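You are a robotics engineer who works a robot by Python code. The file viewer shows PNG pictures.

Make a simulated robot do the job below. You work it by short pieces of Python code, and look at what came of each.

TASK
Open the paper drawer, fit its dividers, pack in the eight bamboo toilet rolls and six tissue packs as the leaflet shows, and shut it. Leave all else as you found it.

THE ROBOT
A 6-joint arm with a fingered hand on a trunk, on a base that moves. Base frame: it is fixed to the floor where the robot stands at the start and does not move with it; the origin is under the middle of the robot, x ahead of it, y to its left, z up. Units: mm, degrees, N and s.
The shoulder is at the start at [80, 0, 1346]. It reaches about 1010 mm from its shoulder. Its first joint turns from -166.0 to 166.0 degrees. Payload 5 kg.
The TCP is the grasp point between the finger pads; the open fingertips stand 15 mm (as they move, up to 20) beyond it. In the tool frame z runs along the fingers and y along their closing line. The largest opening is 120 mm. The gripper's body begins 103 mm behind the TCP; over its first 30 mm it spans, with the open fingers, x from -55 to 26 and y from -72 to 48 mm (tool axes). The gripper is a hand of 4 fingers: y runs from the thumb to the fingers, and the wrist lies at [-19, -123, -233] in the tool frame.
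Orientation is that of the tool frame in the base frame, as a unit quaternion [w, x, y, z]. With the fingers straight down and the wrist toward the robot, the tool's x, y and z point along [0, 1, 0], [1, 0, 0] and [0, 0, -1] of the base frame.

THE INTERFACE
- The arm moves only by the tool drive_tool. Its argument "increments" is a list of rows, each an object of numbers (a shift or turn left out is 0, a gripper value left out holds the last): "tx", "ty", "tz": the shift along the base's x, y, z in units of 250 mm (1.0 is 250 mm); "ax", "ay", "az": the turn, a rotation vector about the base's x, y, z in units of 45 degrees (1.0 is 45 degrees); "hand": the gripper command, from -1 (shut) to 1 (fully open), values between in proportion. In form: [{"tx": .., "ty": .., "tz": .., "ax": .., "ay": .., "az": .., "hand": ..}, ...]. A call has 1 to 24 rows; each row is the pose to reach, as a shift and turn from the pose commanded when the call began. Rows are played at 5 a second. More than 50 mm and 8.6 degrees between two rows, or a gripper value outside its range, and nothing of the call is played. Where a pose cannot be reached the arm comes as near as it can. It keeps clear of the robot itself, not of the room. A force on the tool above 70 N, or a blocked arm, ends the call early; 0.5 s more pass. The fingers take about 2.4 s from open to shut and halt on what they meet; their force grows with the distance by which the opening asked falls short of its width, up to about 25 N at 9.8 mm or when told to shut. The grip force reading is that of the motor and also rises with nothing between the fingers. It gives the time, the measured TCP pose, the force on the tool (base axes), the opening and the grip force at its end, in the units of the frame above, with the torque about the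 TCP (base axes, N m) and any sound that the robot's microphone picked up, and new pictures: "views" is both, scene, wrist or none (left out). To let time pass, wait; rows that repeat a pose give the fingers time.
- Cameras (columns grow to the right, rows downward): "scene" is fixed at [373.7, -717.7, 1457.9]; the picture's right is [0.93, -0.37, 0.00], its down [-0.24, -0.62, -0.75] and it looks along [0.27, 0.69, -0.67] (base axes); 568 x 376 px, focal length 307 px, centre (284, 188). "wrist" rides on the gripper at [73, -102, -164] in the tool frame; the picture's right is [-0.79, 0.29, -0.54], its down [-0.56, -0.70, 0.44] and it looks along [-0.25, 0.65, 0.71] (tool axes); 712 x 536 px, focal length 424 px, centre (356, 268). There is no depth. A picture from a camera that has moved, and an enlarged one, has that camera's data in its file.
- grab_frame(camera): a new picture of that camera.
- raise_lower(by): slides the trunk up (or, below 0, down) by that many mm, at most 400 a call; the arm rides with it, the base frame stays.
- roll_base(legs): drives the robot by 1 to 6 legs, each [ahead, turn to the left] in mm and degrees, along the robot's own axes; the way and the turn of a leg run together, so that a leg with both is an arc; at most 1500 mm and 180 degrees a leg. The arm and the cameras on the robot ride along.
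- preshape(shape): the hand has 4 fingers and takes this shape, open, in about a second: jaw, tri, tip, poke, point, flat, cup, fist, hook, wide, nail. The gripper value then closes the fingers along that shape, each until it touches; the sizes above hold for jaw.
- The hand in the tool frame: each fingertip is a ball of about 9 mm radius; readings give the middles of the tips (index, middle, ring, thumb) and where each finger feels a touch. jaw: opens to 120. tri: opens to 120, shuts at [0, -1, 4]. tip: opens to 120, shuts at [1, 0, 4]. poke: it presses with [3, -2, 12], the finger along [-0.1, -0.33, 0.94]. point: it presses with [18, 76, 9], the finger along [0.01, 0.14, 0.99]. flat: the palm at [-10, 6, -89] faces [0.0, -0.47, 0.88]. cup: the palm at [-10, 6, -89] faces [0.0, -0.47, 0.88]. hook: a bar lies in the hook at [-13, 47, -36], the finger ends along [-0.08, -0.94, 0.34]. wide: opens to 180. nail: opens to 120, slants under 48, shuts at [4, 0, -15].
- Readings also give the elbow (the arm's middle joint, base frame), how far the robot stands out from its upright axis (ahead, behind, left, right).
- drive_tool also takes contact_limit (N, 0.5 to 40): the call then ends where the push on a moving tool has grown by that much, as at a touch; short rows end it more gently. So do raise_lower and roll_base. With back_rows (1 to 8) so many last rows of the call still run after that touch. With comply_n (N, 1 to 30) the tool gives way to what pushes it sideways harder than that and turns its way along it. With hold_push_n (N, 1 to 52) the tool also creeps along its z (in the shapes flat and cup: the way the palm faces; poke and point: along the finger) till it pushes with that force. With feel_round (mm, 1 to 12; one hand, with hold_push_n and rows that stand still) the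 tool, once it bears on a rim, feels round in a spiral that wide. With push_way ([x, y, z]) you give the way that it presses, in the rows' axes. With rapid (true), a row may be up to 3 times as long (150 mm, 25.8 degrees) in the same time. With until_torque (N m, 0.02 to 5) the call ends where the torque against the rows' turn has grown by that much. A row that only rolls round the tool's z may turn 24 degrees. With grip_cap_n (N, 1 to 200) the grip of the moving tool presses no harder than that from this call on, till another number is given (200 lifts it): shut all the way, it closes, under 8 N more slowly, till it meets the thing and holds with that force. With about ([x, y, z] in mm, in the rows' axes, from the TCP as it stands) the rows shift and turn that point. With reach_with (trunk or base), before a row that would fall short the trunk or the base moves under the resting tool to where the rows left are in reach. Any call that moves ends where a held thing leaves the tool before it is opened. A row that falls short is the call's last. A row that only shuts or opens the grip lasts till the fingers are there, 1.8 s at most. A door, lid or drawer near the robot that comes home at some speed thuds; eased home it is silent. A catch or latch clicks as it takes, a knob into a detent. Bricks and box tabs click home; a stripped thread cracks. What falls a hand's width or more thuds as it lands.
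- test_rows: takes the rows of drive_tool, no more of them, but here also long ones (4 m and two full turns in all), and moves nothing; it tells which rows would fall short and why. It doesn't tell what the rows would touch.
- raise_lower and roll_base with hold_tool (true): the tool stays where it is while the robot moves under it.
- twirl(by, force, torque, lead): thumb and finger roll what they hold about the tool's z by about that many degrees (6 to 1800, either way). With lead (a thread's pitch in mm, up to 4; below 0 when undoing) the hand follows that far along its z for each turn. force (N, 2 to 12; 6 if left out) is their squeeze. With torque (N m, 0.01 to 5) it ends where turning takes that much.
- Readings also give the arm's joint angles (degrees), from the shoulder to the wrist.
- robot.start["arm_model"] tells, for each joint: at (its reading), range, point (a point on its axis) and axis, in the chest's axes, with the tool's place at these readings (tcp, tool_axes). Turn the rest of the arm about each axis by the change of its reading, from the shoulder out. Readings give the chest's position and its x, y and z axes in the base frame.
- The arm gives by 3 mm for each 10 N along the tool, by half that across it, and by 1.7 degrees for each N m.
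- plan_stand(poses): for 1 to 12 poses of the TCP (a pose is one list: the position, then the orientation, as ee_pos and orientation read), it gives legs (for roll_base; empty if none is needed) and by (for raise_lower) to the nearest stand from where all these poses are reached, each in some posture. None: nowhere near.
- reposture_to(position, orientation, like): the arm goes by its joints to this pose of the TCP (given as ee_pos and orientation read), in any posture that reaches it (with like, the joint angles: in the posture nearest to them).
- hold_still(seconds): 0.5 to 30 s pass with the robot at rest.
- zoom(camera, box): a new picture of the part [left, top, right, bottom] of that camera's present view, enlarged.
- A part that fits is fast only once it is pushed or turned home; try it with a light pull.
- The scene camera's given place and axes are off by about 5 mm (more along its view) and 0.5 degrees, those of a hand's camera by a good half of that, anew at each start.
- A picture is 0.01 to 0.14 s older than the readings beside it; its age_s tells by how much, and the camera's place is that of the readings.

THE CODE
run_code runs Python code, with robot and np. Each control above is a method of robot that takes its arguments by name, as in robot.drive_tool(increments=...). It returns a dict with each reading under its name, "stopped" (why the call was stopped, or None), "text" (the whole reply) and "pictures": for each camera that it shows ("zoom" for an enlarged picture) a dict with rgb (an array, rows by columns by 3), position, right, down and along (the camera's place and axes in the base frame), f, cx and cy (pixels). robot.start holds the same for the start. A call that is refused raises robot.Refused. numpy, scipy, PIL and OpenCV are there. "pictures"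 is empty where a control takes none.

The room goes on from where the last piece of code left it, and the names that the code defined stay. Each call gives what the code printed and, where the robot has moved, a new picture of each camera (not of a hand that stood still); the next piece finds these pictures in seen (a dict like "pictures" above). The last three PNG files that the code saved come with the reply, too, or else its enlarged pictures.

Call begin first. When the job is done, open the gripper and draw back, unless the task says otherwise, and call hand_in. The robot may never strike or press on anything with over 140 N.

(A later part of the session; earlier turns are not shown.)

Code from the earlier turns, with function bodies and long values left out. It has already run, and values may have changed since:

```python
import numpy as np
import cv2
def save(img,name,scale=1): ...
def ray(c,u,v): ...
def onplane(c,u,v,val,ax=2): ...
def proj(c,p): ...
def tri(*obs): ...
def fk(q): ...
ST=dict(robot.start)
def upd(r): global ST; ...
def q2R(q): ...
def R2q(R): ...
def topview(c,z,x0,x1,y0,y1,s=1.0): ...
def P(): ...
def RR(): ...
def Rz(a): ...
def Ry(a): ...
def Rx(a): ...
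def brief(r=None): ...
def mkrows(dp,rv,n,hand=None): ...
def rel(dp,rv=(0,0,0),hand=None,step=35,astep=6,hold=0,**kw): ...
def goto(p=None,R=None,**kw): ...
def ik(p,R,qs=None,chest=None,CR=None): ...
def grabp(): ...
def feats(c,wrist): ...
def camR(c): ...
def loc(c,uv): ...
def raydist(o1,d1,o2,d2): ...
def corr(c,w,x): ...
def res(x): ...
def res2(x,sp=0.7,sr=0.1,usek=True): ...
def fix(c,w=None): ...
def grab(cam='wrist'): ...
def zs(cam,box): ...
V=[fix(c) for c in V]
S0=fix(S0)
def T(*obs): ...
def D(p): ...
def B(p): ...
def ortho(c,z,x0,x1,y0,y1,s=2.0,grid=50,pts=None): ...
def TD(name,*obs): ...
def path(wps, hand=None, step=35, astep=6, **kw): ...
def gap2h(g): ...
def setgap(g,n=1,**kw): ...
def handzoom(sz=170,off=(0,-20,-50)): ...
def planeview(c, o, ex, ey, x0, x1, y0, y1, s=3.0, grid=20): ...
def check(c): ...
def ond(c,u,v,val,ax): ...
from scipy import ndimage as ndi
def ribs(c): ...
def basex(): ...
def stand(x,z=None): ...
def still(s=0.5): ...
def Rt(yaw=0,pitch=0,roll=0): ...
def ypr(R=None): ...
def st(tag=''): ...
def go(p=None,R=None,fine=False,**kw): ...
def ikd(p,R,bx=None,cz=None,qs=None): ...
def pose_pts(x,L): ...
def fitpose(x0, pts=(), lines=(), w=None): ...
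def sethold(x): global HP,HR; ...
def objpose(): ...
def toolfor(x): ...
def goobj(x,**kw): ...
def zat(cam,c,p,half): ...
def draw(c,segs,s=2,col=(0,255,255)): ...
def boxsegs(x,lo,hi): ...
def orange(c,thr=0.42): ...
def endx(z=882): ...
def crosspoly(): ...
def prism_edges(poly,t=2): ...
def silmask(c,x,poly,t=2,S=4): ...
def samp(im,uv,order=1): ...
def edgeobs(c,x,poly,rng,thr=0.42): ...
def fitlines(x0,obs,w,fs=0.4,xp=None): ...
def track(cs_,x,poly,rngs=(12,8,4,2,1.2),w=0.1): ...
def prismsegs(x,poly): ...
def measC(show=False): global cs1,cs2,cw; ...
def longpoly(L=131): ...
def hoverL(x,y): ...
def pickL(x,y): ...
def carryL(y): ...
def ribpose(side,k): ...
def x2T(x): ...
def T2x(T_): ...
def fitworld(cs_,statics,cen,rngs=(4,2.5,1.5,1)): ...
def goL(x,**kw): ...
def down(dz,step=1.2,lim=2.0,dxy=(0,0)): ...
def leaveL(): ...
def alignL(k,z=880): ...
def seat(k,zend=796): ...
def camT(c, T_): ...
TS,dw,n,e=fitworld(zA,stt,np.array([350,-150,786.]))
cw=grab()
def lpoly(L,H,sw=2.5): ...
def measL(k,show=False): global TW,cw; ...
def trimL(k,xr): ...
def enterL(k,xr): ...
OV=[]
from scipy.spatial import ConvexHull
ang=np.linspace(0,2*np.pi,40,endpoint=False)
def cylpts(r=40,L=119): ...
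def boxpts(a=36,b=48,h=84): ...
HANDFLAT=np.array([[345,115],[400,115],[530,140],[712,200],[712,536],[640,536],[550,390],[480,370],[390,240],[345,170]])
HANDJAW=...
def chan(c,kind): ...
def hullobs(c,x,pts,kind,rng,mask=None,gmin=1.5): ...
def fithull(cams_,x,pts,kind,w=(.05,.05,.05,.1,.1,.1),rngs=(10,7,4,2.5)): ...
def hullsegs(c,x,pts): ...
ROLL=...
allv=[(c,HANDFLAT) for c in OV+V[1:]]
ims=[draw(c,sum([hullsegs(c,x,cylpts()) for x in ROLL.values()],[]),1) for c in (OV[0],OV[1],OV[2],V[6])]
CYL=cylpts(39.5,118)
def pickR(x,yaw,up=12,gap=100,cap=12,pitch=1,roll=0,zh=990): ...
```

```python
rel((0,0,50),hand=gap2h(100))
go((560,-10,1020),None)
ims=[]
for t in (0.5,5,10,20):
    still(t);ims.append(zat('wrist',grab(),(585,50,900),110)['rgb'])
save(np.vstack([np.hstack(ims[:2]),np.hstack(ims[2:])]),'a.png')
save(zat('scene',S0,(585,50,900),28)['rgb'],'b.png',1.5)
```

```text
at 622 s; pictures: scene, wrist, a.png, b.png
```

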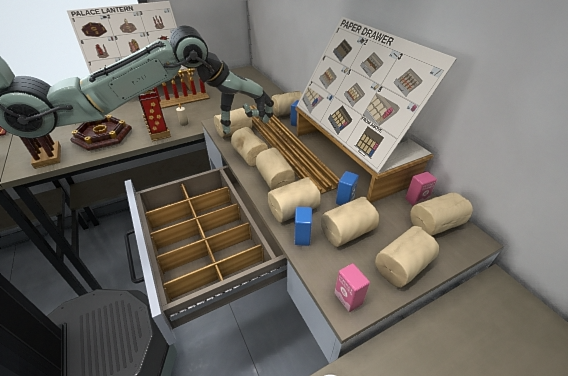

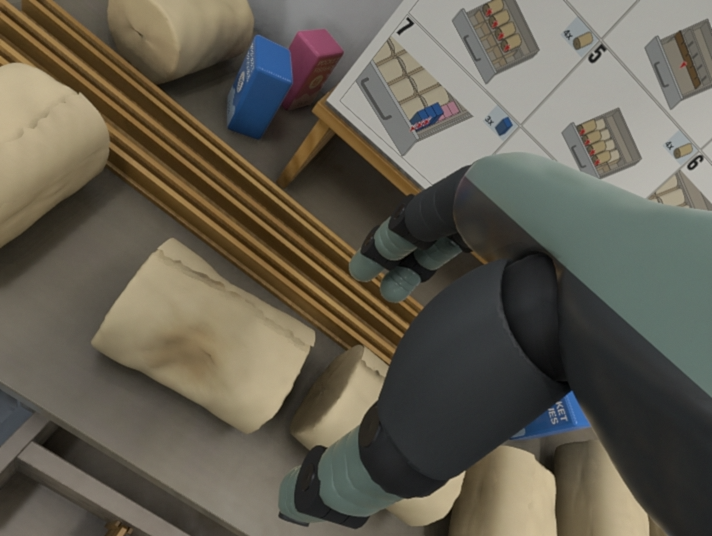

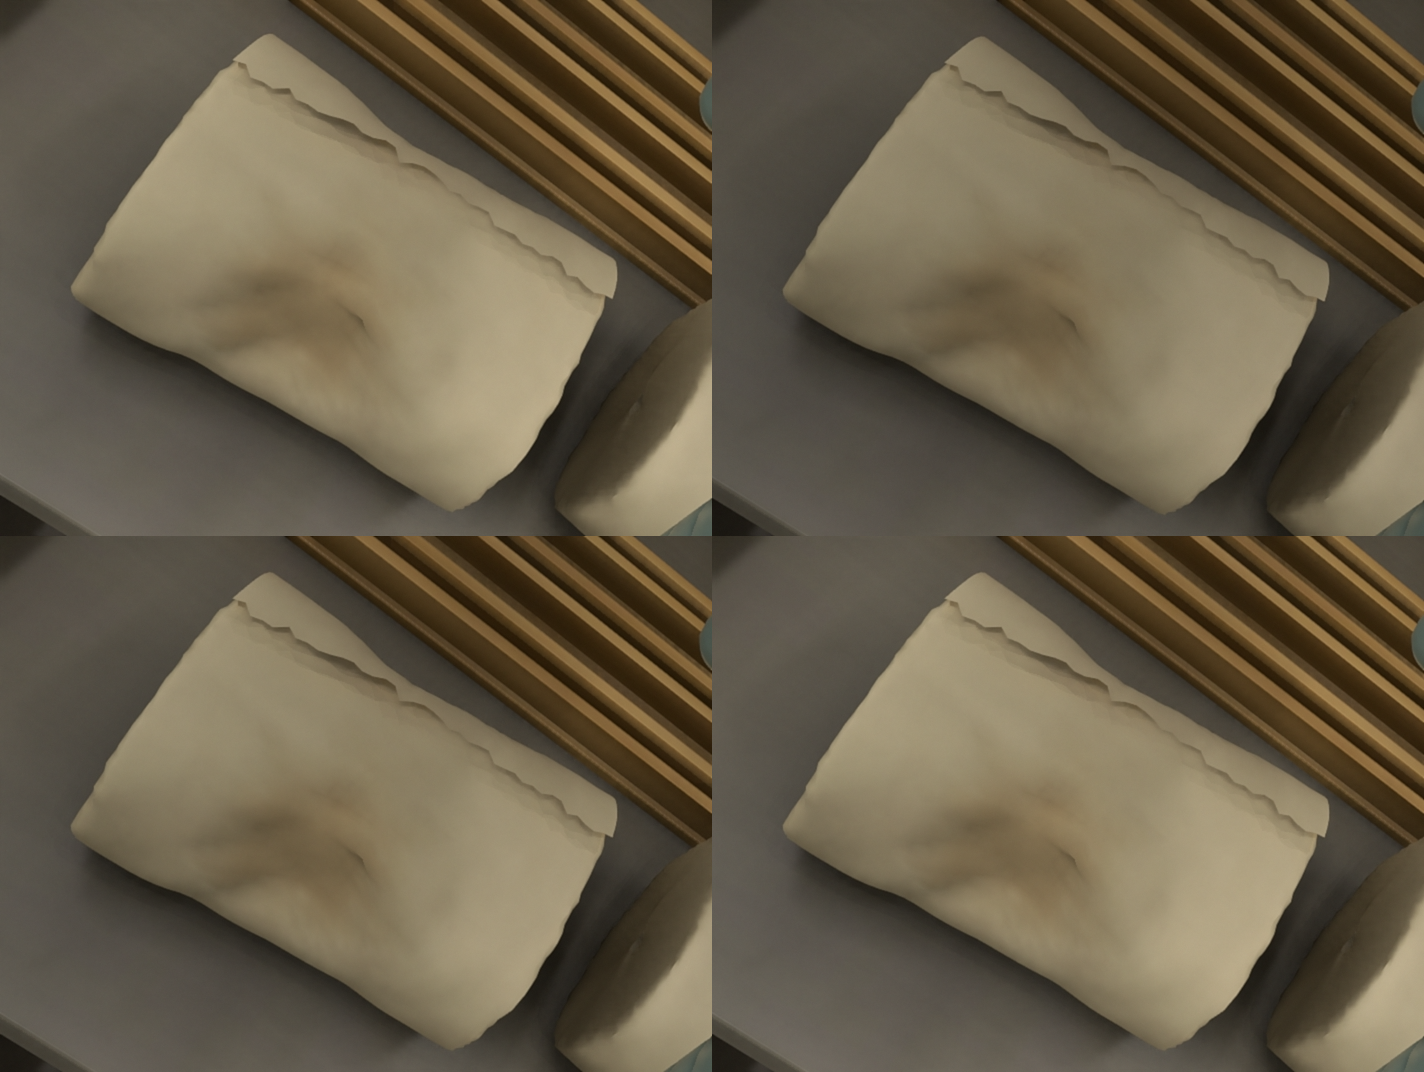

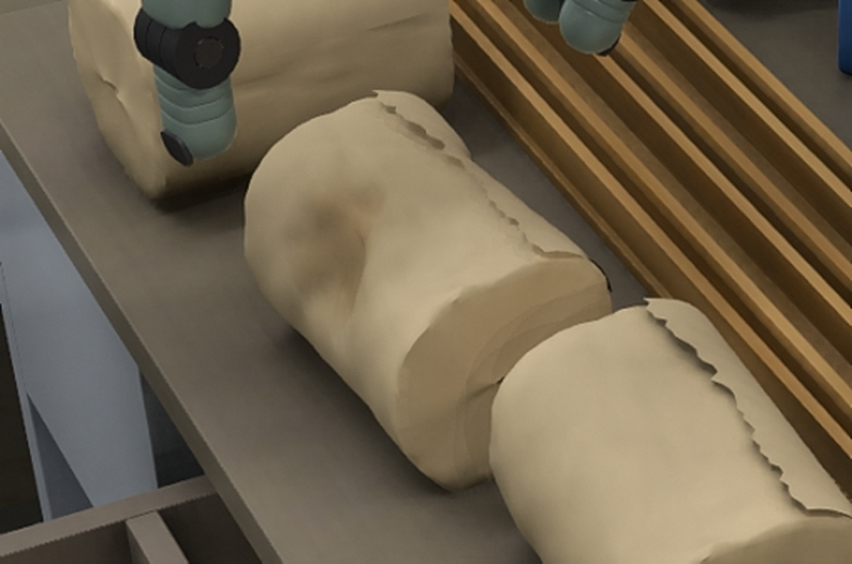

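```python
x=ROLL[3];R=Rt(-3.1,1);p=np.array([x[0],x[1],898+0+4.])
go((p[0],p[1],1000),R,hand=gap2h(100))
go(p+[0,0,45],R,step=15,fine=True)
r=go(p,R,step=5,contact_limit=2);st();assert not r['stopped']
for g in (86,82,78,74):
    setgap(g,2,grip_cap_n=3);r=still(1.0);st(g);print('   ',[t[1] for t in r['fingertips']],r.get('touch'))
save(handzoom(90,(0,0,0))['rgb'],'b.png',1.5)
```

```text
P [ 600.8 -104.1  902.3] ypr [-3.   0.7  0.1] F [0.4 0.3 0.3] T [-0.01, 0.0, 0.0] gap 102.3 grip 0.0
86 P [ 600.6 -104.1  902.2] ypr [-3.   0.6 -0. ] F [-0.1  0.1  0.1] T [-0.03, 0.05, -0.04] gap 87.3 grip 0.0
    [51.4, 52.1, -8.4, -53.4] None
82 P [ 600.6 -104.1  902.2] ypr [-3.   0.6 -0. ] F [-0.   0.   0.4] T [-0.01, -0.06, -0.01] gap 81.6 grip 0.1
    [49.5, 49.6, -7.6, -51.1] None
78 P [ 600.7 -104.1  902.2] ypr [-3.   0.7  0.1] F [0.2 0.2 0.5] T [-0.01, -0.04, 0.0] gap 78.0 grip 0.0
    [48.1, 48.4, -7.8, -48.8] None
74 P [ 600.8 -104.1  902.2] ypr [-3.   0.7  0.1] F [ 0.5 -0.3  0.1] T [-0.03, 0.0, 0.01] gap 72.3 grip 0.2
    [47.4, 45.8, -7.7, -46.0] None
at 637 s; pictures: scene, wrist, b.png
```

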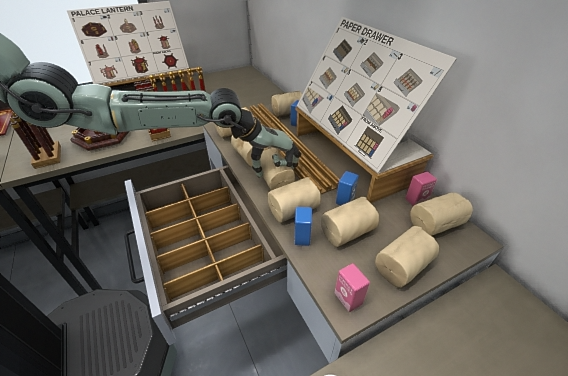

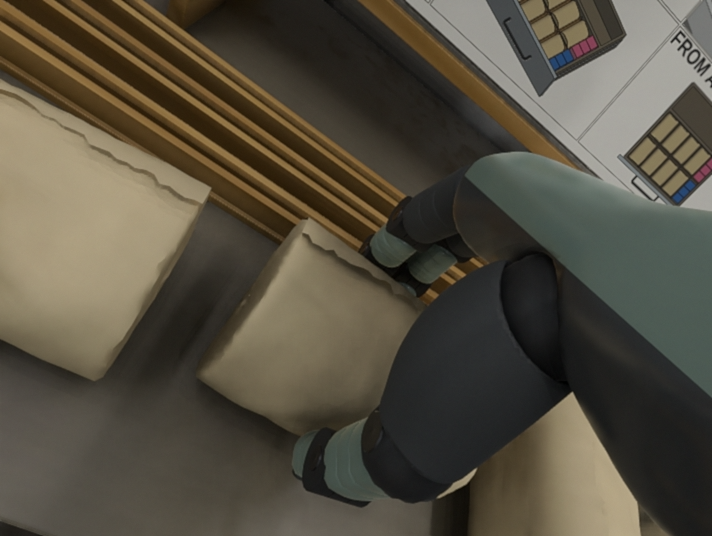

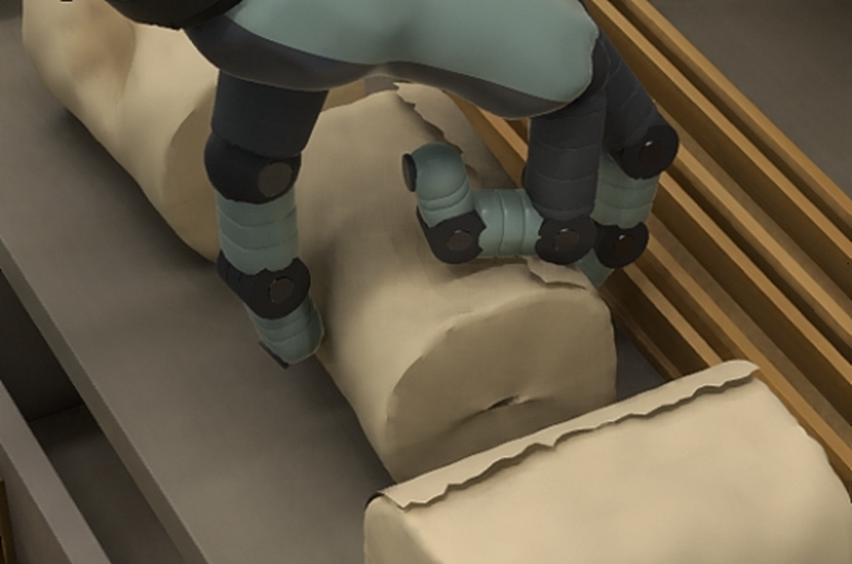

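```python
for g in (70,66,62):
    setgap(g,2,grip_cap_n=3);r=still(1.0);st(g);print('   ',[t[1] for t in r['fingertips']],r.get('touch'))
rel((0,0,8),step=2);r=still(2);st('lift');print('   ',[t[1] for t in r['fingertips']],r.get('touch'))
save(handzoom(90,(0,0,0))['rgb'],'b.png',1.5)
```

```text
70 P [ 600.8 -104.1  902.1] ypr [-3.   0.7  0.1] F [ 0.5 -0.2  0. ] T [-0.03, 0.01, 0.01] gap 70.1 grip 0.9
    [45.3, 43.5, -8.4, -45.1] None
66 P [ 600.8 -104.1  902.1] ypr [-3.   0.7  0.1] F [ 0.2 -0.  -0.1] T [-0.02, 0.01, 0.01] gap 68.9 grip 2.8
    [43.8, 43.2, -7.4, -42.9] None
62 P [ 600.8 -104.1  902.1] ypr [-3.   0.7  0.1] F [ 0.5  0.  -0.3] T [-0.01, 0.02, 0.0] gap 68.9 grip 2.8
    [43.8, 43.2, -7.4, -42.9] None
lift P [ 599.2 -104.3  911. ] ypr [-3.   0.7  0.1] F [-0.1 -0.  -1.3] T [-0.03, -0.01, -0.01] gap 68.7 grip 3.2
    [43.8, 42.7, -7.4, -44.2] None
at 646 s; pictures: scene, wrist, b.png
```

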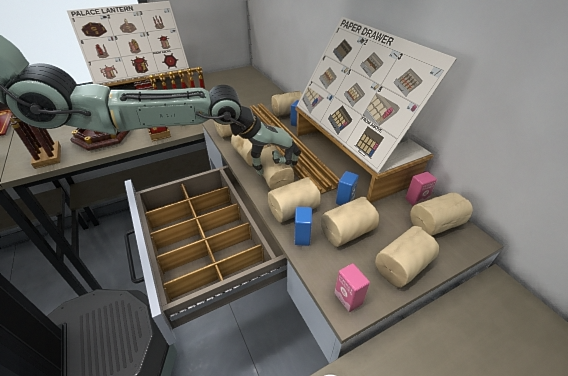

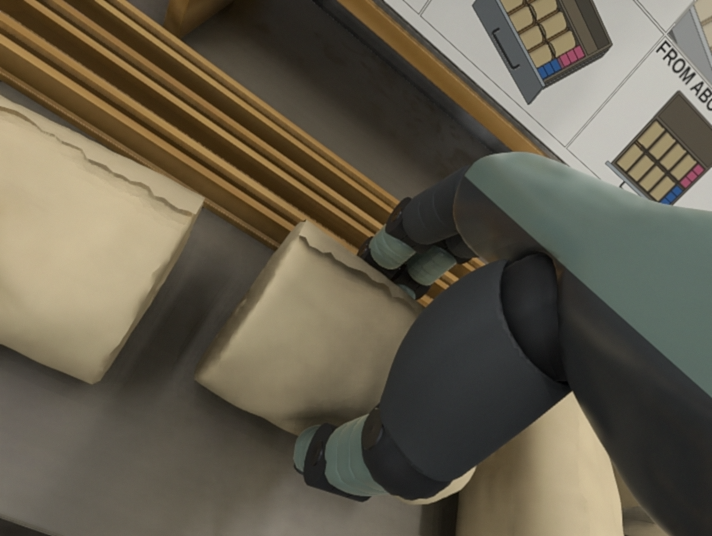

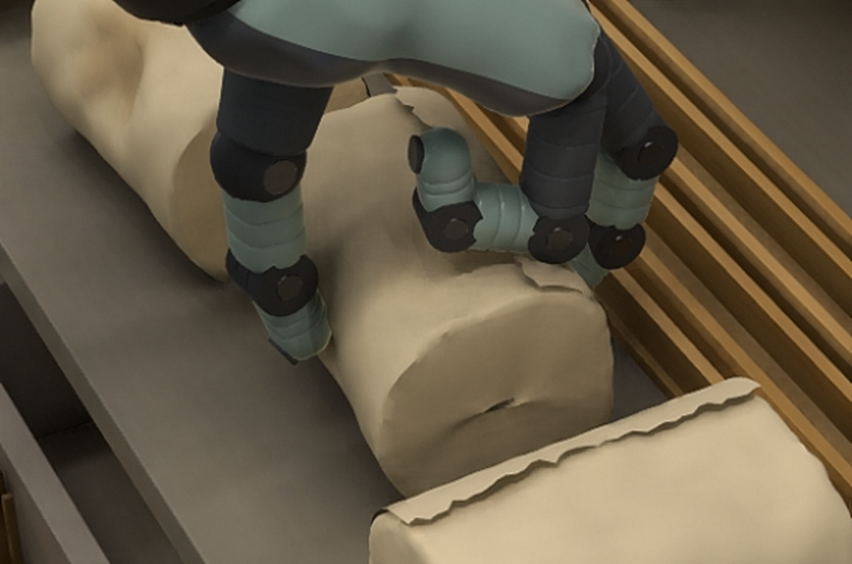

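```python
sethold(np.array([600,-104.6,898+8,86.9,0,0.]))
still(4);st();
CELLY=[51.3,-38.8,-129,-219.2]
def measR(show=True):
    global cw
    x=objpose();cw=grab();z=zat('scene',S0,x[:3],45);z=camT(z,np.linalg.inv(TS))
    x,n,e=fithull([(cw,HANDJAW),(z,None)],x,CYL,'roll',w=(.1,.1,.3,.1,.1,50),rngs=(7,5,3));sethold(x);print('roll',x,n,e)
    if show: save(np.hstack([draw(cw,hullsegs(cw,x,CYL),1),cv2.resize(draw(z,hullsegs(z,x,CYL),1.5),(810,536))]),'a.png')
    return x
def carryR(cx,cy,z=885,pitch=0):
    p=D(P())
    go((410,float(np.clip(p[1],-200,60)),max(p[2],935)),None,step=15)
    if basex()>-150: stand(-170)
    goobj([cx-10,cy,915,0,0,pitch],step=15,astep=4)
    goobj([cx,cy,z,0,0,pitch],step=8);still();st()
rel((0,0,24),step=5);st()
carryR(417,CELLY[0],860,5)
x=measR()
```

```text
P [ 599.3 -104.3  911. ] ypr [-3.   0.7  0.1] F [ 0.   0.1 -1.3] T [0.0, 0.0, 0.01] gap 68.7 grip 3.1
 P [ 600.2 -104.8  934.8] ypr [-3.   0.6 -0. ] F [ 0.9 -0.3 -0.6] T [0.0, 0.01, 0.02] gap 68.6 grip 2.6
 P [418.7  51.6 863.8] ypr [-90.2  -4.6   0.3] F [ 0.2  0.  -1.2] T [-0.0, -0.01, -0.01] gap 67.8 grip 2.8
roll [417.9  52.  852.8  -2.4   0.3   5.2] 99 0.56
at 662 s; pictures: scene, wrist, a.png
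```

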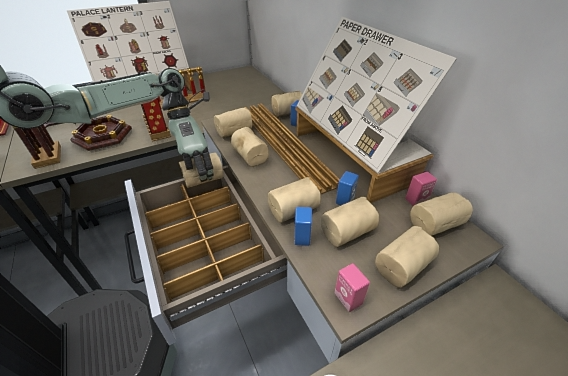

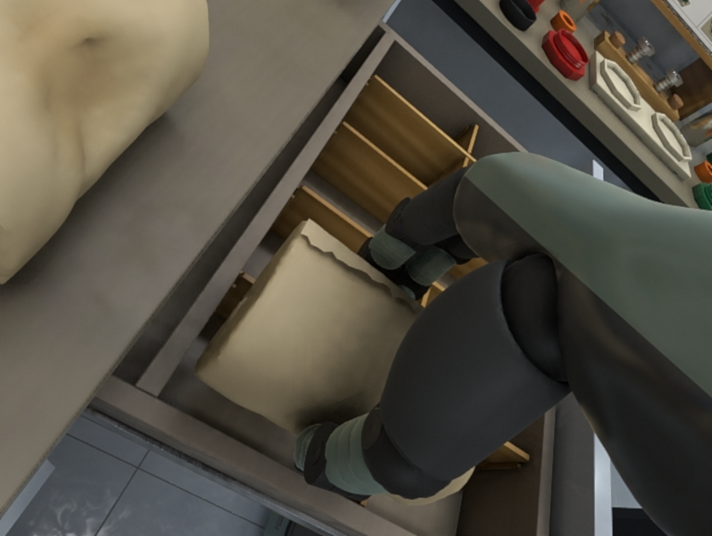

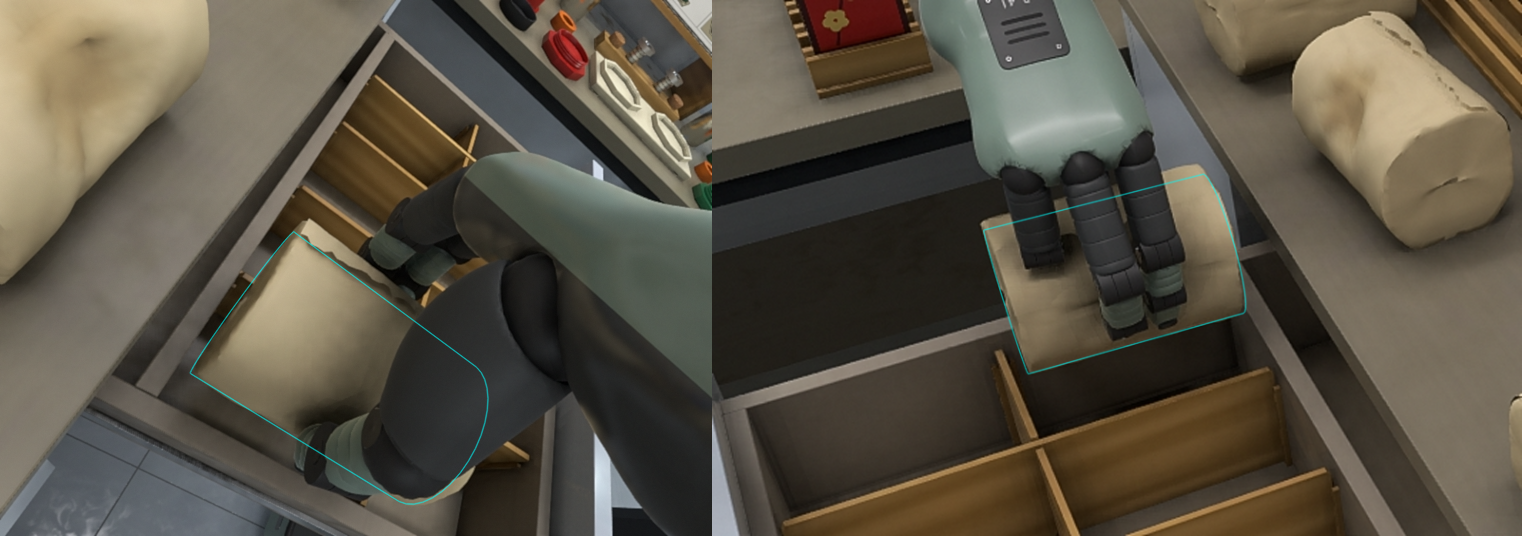

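```python
p=D(P())
r=go((417.3,51.3,811),None,step=3,contact_limit=2);still();st()
save(zat('scene',S0,(417,51,800),36)['rgb'],'b.png',1.8)
```

```text
!! P [417.9  52.  815.5] ypr [-90.2  -4.8   0.4] F [-0.6 -0.3  0.5] T [0.04, 0.03, -0.03] gap 67.7 grip 3.0 | stopped in row 18: the force on the tool changed by as much as was asked; the commanded pose now lies on the row's line, as far along as the tool got
 P [417.9  52.1 815.5] ypr [-90.2  -4.8   0.4] F [0.4 0.5 0. ] T [0.11, -0.02, -0.01] gap 67.5 grip 2.9
at 667 s; pictures: scene, wrist, b.png
```

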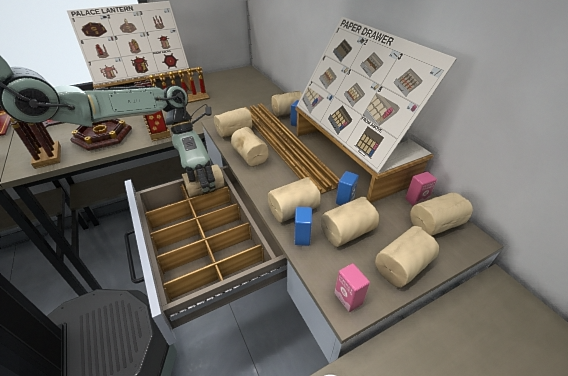

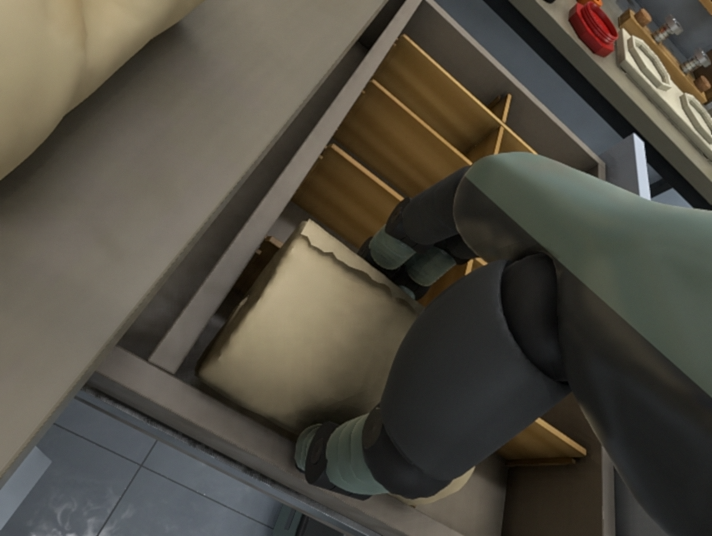

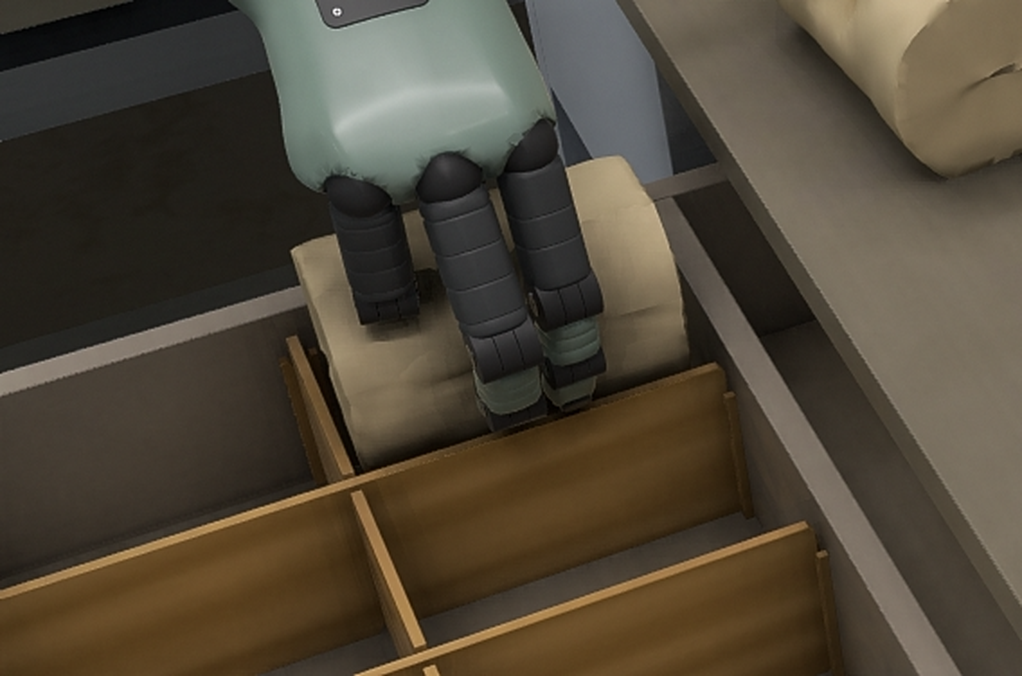

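```python
def releaseR():
    rel((0,0,1.5),hold=1)
    rows=[{'hand':gap2h(g)} for g in (66,69,72,75,78,81,84,87,90,90)]
    r=upd(robot.drive_tool(increments=rows));st()
    still(1.0);st()
    r=rel((0,0,70),step=10,contact_limit=4);st()
releaseR()
save(zat('scene',S0,(417,51,790),36)['rgb'],'b.png',1.8)
```

```text
P [415.3  52.6 816.2] ypr [-90.2  -4.6   0.5] F [-0.2  0.1 -0.6] T [-0.03, 0.0, -0.01] gap 91.1 grip 0.0
 P [415.3  52.6 816.2] ypr [-90.2  -4.6   0.5] F [-0.   0.1 -0.2] T [-0.02, 0.01, 0.03] gap 91.2 grip 0.1
 P [415.9  52.  887.2] ypr [-90.2  -4.7   0.4] F [-1.   0.5  0.2] T [0.0, 0.0, 0.0] gap 91.3 grip 0.1
at 674 s; pictures: scene, wrist, b.png
```

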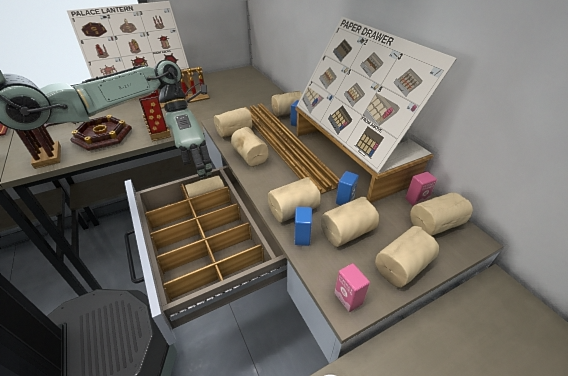

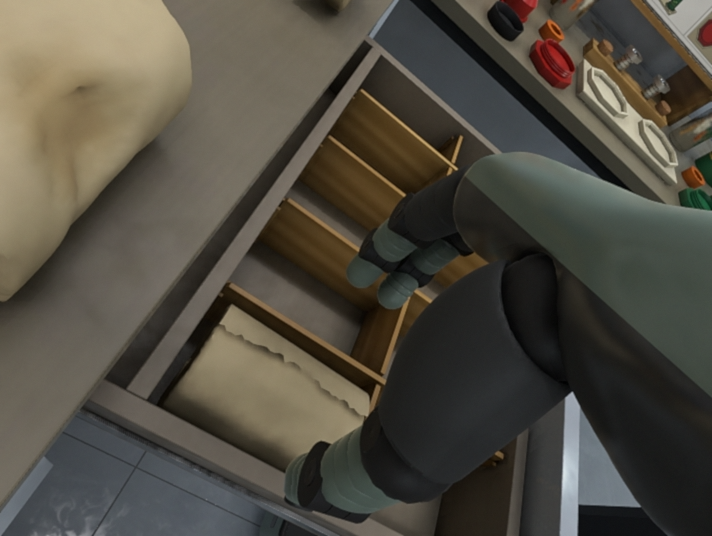

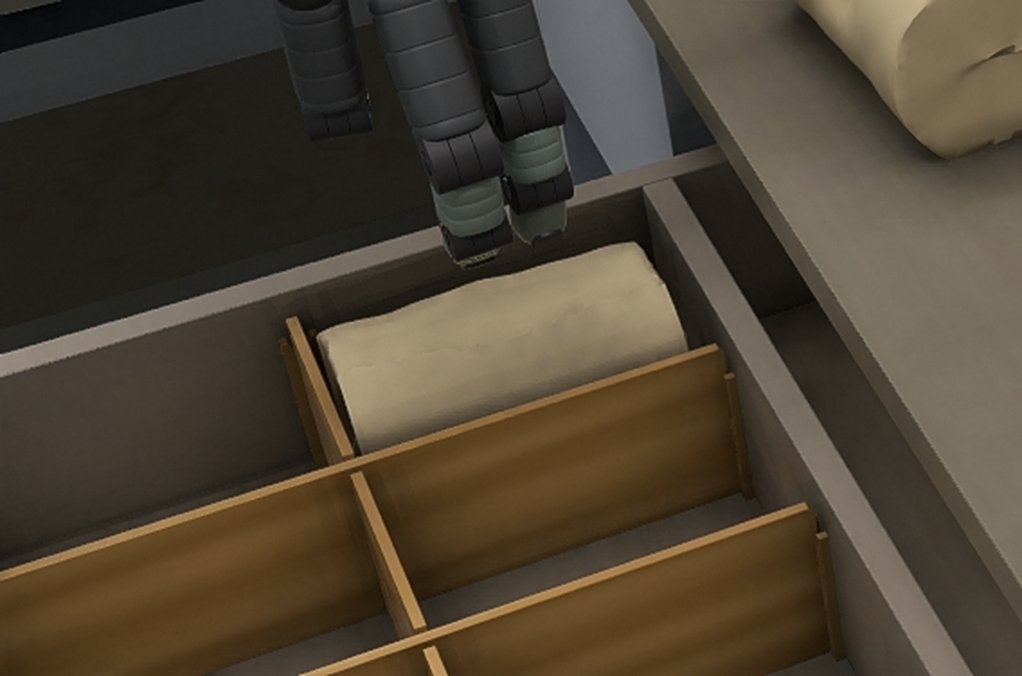

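```python
def upR():
    go((400,float(np.clip(D(P())[1],-200,0)),960),Rt(-60,0),hand=gap2h(100))
    go((450,-50,1010),Rt(0,1))
upR()
go((560,-40,1020),Rt(0,1));still();c1=grab()
go((610,-30,1020),Rt(25,-10));still();c2=grab()
z=camT(zat('scene',S0,ROLL[2][:3],30),np.eye(4))
x,n,e=fithull([(c1,HANDJAW),(c2,HANDJAW),(z,None)],ROLL[2],CYL,'roll',w=(.05,.05,.5,.1,50,50));print(x,n,e);ROLL[2]=x
save(np.hstack([draw(c,hullsegs(c,x,CYL),1) for c in (c1,c2)]),'a.png')
save(ortho(c2,905,510,660,-40,140,5,10),'b.png')
```

```text
[584.1  45.5 900.3  94.7  -0.    0. ] 213 1.06
at 682 s; pictures: scene, wrist, a.png, b.png
```

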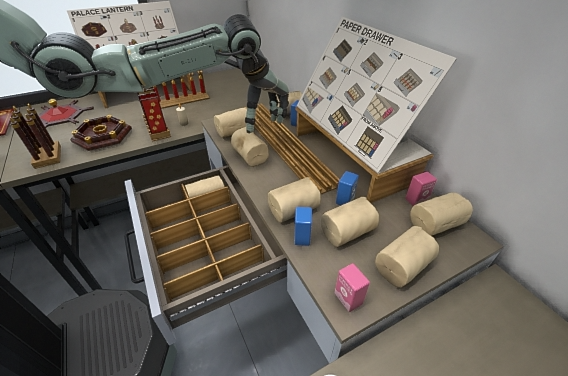

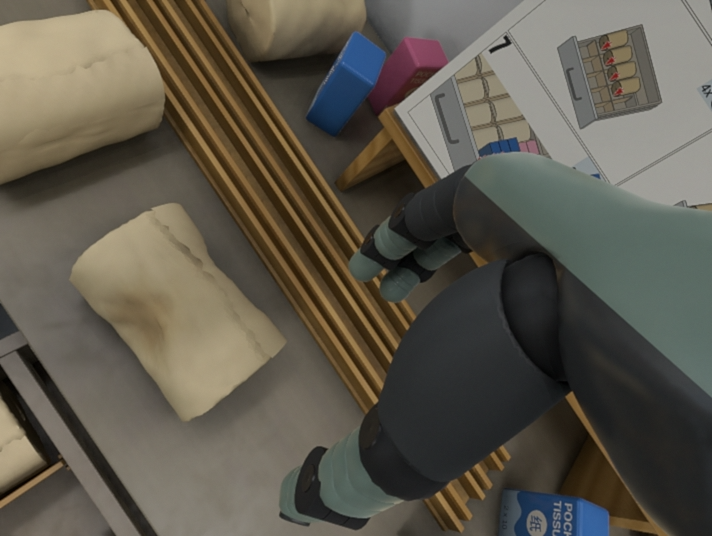

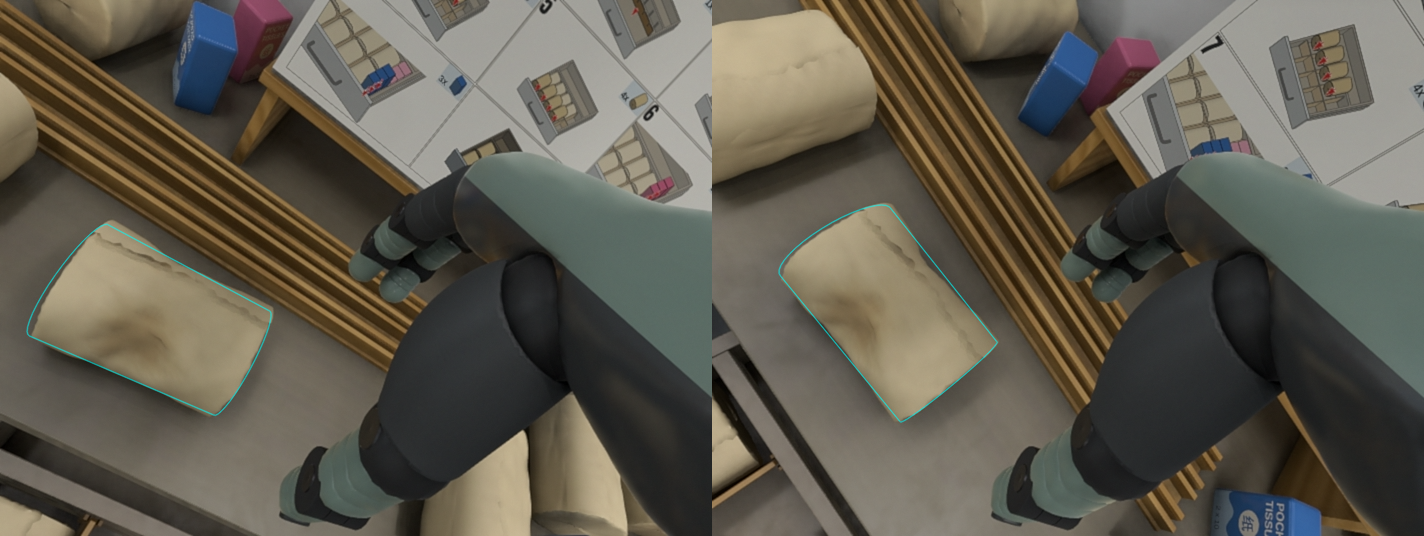

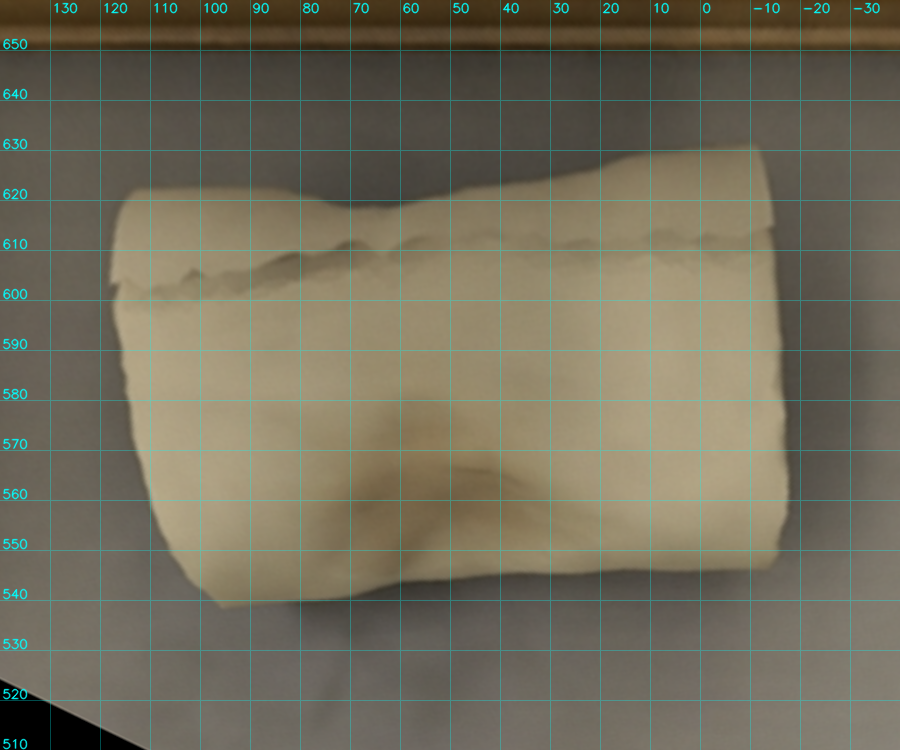

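```python
def softclose(g0=86,gmin=58,cap=3):
    g=g0
    setgap(g,2,grip_cap_n=cap)
    while g>gmin:
        g-=4;setgap(g,2);r=still(0.6)
        if r['grip_force']>cap-0.6 and r['finger_gap']>g+2.5: break
    st('closed at cmd %d'%g);print('   ',[t[1] for t in r['fingertips']])
def pickR(x,yaw,up=6,gap=100,pitch=1,roll=0,zh=1000,gmin=58):
    R=Rt(yaw,pitch,roll);p=np.array([x[0],x[1],898+up+4.])
    go((p[0],p[1],zh),R,hand=gap2h(gap))
    go(p+[0,0,45],R,step=15,fine=True)
    r=go(p,R,step=5,contact_limit=2.2);st();assert not r['stopped']
    softclose(gmin=gmin)
    sethold(np.array([D(P())[0] if abs(yaw)<45 else x[0],x[1] if abs(yaw)<45 else D(P())[1],898,yaw+90,0,0.]))
    rel((0,0,10),step=2);still(2);st('lifted')
    return D(ST['mean force'])[2]<-0.8
print(pickR([584,46.5],4.5,up=1,gmin=38))
save(handzoom(90,(0,0,0))['rgb'],'b.png',1.5)
```

```text
P [582.3  46.2 901.2] ypr [ 4.6  0.6 -0.1] F [-0.4  0.7  0.8] T [-0.01, -0.04, 0.01] gap 101.2 grip 0.1
closed at cmd 50 P [582.2  46.3 901.2] ypr [ 4.6  0.6 -0.1] F [0.6 0.1 0.7] T [-0.05, 0.01, -0.01] gap 55.6 grip 2.9
    [37.2, 36.7, -7.1, -36.6]
lifted P [582.1  45.6 912.1] ypr [ 4.6  0.6 -0.1] F [ 0.1 -0.1 -1.2] T [0.0, 0.03, -0.02] gap 55.2 grip 3.5
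True
at 708 s; pictures: scene, wrist, b.png
```

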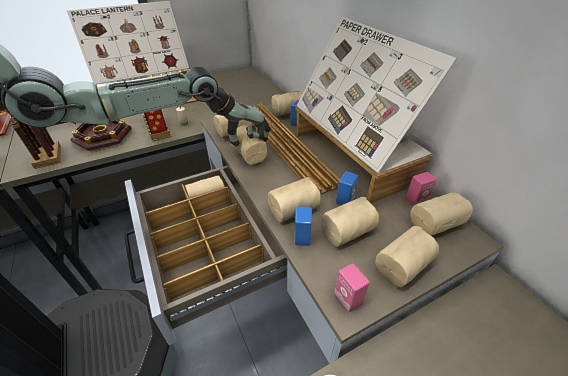

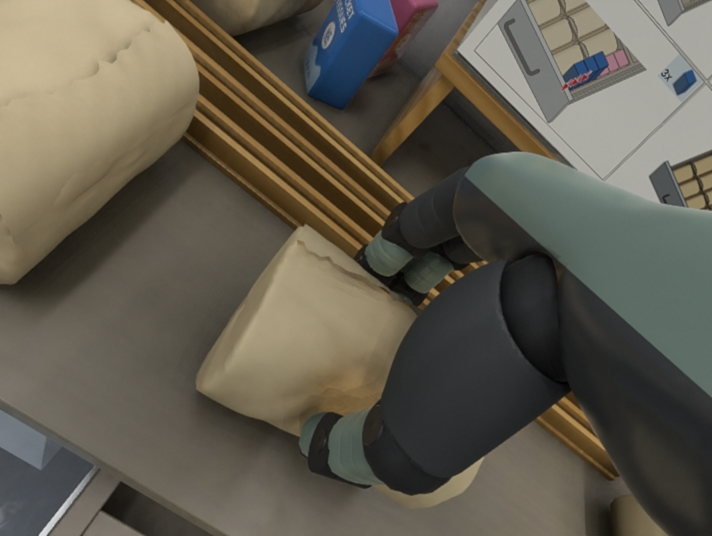

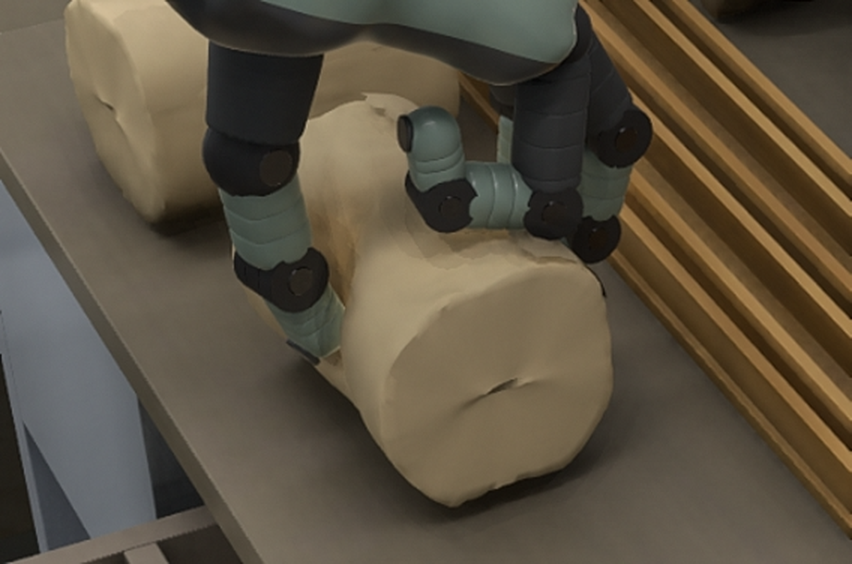

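```python
def placeR(cx,cy,pitch=0):
    rel((0,0,24),step=5)
    carryR(cx,cy,856,pitch)
    assert ST['grip_force']>1.5 and D(ST['mean force'])[2]<-0.7
    p,R=toolfor(np.array([cx,cy,856,0,0,pitch]))
    go(p,R,fine=True)
    r=rel((0,0,810.5+(4 if pitch else 0)-D(P())[2]),step=3,contact_limit=2);still();st()
    save(zat('scene',S0,(cx,cy,800),40)['rgb'],'b.png',1.8)
placeR(416,CELLY[1])
```

```text
P [414.6 -40.  858.8] ypr [-89.8   0.6  -0.3] F [ 0.2 -0.3 -1.4] T [-0.02, -0.05, -0.01] gap 55.4 grip 3.0
 P [415.5 -38.4 809.8] ypr [-89.7   0.4   0.2] F [ 0.1  0.3 -1.5] T [-0.03, 0.02, -0.02] gap 51.6 grip 3.1
at 727 s; pictures: scene, wrist, b.png
```

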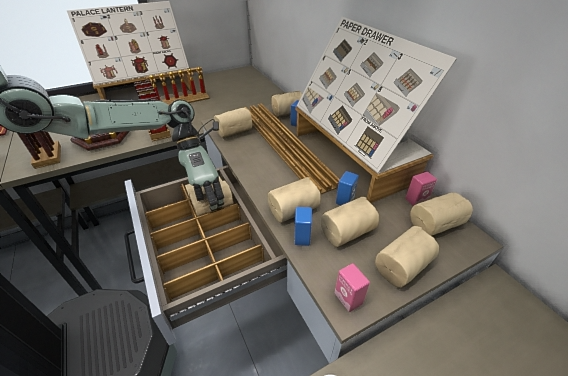

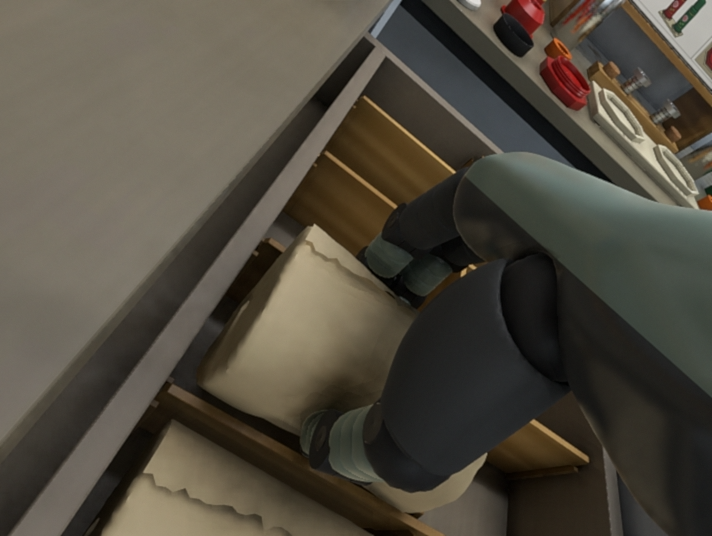

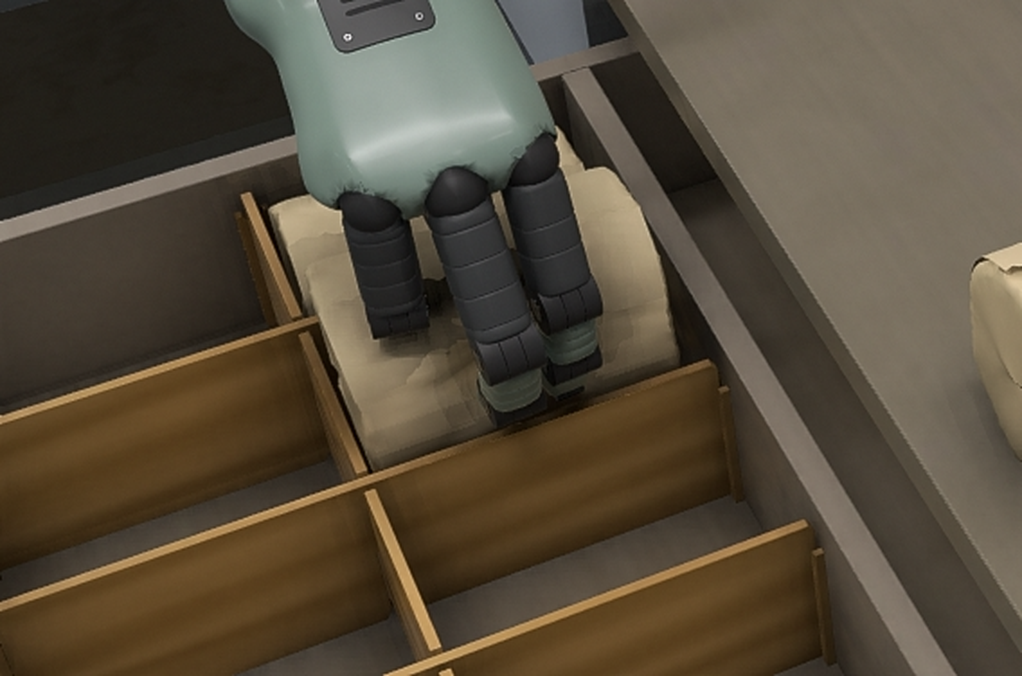

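```python
def releaseR():
    if D(ST['mean force'])[2]>-0.5: rel((0,0,1.5),hold=1)
    g0=ST['finger_gap']
    rows=[{'hand':gap2h(g)} for g in list(np.arange(g0-2,90,3.2))+[90,90]]
    r=upd(robot.drive_tool(increments=rows));st()
    still(1.0);st()
    r=rel((0,0,70),step=10,contact_limit=4);st()
releaseR()
save(zat('scene',S0,(417,-20,790),40)['rgb'],'b.png',1.8)
def chain(poses,bx,cz,q=None):
    q=np.array(ST['joint angles']) if q is None else q
    for p,R in poses:
        q,e,el,er=ikd(p,R,bx,cz,q);print('  ',p,ypr(R),q,e,'elbow',el,er[:2])
for k,bxs in [(1,(-170,-60,0)),(6,(0,80,150)),(5,(0,80)),(4,(-100,0))]:
    x=ROLL[k]
    for bx in bxs:
        print(k,bx);chain([((round(x[0]),round(x[1]),z),Rt(x[3]-90,1)) for z in (908,1000)],bx,1555)
```

```text
P [415.5 -38.4 809.6] ypr [-89.7   0.4   0.2] F [ 0.  -0.4 -0.1] T [-0.05, -0.01, 0.0] gap 90.3 grip 0.0
 P [415.5 -38.4 809.7] ypr [-89.7   0.4   0.2] F [-0.1  0.3 -0.1] T [0.01, -0.03, 0.03] gap 90.3 grip 0.0
 P [418.  -38.3 879.7] ypr [-89.6   0.4   0.2] F [ 0.3  0.7 -0.4] T [0.02, 0.01, 0.01] gap 90.4 grip 0.1
1 -170
   (591, 220, 908) [-85.8   1.   -0. ] [-26.2  53.5   0.   11.9 -34.3 -70.8 123.5] 60.7 elbow [ 225.1  158.7 1343.9] [312.3 158.7]
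   (591, 220, 1000) [-85.8   1.   -0. ] [-26.8  60.1   0.   11.9 -34.1 -82.2 119.8] 32.8 elbow [ 242.9  172.5 1385.8] [330.  172.5]
1 -60
   (591, 220, 908) [-85.8   1.   -0. ] [-31.6  51.3   0.   11.9 -33.  -82.9 127.9] 7.6 elbow [ 311.8  184.7 1330.9] [288.9 183.2]
   (591, 220, 1000) [-85.8   1.   -0. ] [ -31.7   41.9    0.    46.7  -34.3 -105.8  113.8] 0.0 elbow [ 276.6  163.1 1277.9] [253.7 161.6]
1 0
   (591, 220, 908) [-85.8   1.   -0. ] [-34.8  34.6   0.   44.3 -32.2 -99.4 121.9] 0.0 elbow [ 297.   155.5 1242.1] [214.2 153.2]
   (591, 220, 1000) [-85.8   1.   -0. ] [ -34.8   31.8    0.    65.   -35.2 -114.3  111.6] 0.0 elbow [ 284.   146.2 1229.3] [201.2 143.9]
6 0
   (725, -518, 908) [-79.2   1.    0. ] [ 35.9  52.2   0.   11.9 -42.  -32.7  72.5] 65.7 elbow [ 365.6 -196.3 1336.3] [ 282.8 -198.7]
   (725, -518, 1000) [-79.2   1.    0. ] [ 35.1  59.1   0.   11.9 -36.6 -42.9  65.3] 29.2 elbow [ 388.  -205.7 1379.3] [ 305.1 -208.1]
6 80
   (725, -518, 908) [-79.2   1.    0. ] [ 38.9  51.3   0.   11.9 -40.  -36.4  67.8] 20.7 elbow [ 431.8 -207.8 1330.8] [ 269.  -211.3]
   (725, -518, 1000) [-79.2   1.    0. ] [ 38.4  46.3   0.   38.2 -28.9 -57.8  51.4] 0.0 elbow [ 417.1 -192.6 1301.7] [ 254.3 -196. ]
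6 150
   (725, -518, 908) [-79.2   1.    0. ] [ 42.5  38.2   0.   37.7 -30.1 -48.3  52.2] 0.0 elbow [ 443.3 -183.6 1259. ] [ 210.5 -188. ]
   (725, -518, 1000) [-79.2   1.    0. ] [ 42.5  34.1   0.   60.9 -24.3 -65.3  41.8] 0.0 elbow [ 427.1 -169.1 1239.8] [ 194.3 -173.5]
5 0
   (674, -376, 908) [-88.3   1.    0. ] [ 24.7  46.    0.   22.4 -41.2 -57.5  83.9] 0.0 elbow [ 375.1 -127.3 1300. ] [ 292.3 -129.7]
   (674, -376, 1000) [-88.3   1.    0. ] [ 24.7  37.8   0.   54.2 -34.9 -76.3  68.1] 0.0 elbow [ 339.2 -111.4 1257.3] [ 256.3 -113.7]
5 80
   (674, -376, 908) [-88.3   1.    0. ] [ 28.2  26.2   0.   58.8 -35.3 -68.5  69.4] 0.0 elbow [ 353.3  -95.3 1206.9] [190.5 -98.8]
   (674, -376, 1000) [-88.3   1.    0. ] [ 28.2  25.3   0.   75.8 -32.9 -81.8  60. ] 0.0 elbow [ 348.2  -92.7 1203.4] [185.4 -96.1]
4 -100
   (589, -244, 908) [-87.9   1.    0. ] [ 12.3  35.8   0.   42.1 -39.  -72.2  86.8] 0.0 elbow [ 247.2  -53.  1247.7] [264.4 -54. ]
   (589, -244, 1000) [-87.9   1.    0. ] [ 12.3  32.6   0.   63.5 -36.8 -86.6  75.5] 0.0 elbow [ 229.8  -49.4 1233. ] [247.  -50.4]
4 0
   (589, -244, 908) [-87.9   1.    0. ] [ 14.8  17.1   0.   72.9 -36.9 -80.2  77.2] 0.0 elbow [ 235.2  -35.6 1177.4] [152.4 -37.9]
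   (589, -244, 1000) [-87.9   1.    0. ] [ 14.8  17.4   0.   87.9 -36.3 -92.5  68. ] 0.0 elbow [ 237.   -36.1 1178.2] [154.2 -38.4]
at 736 s; pictures: scene, wrist, b.png
```

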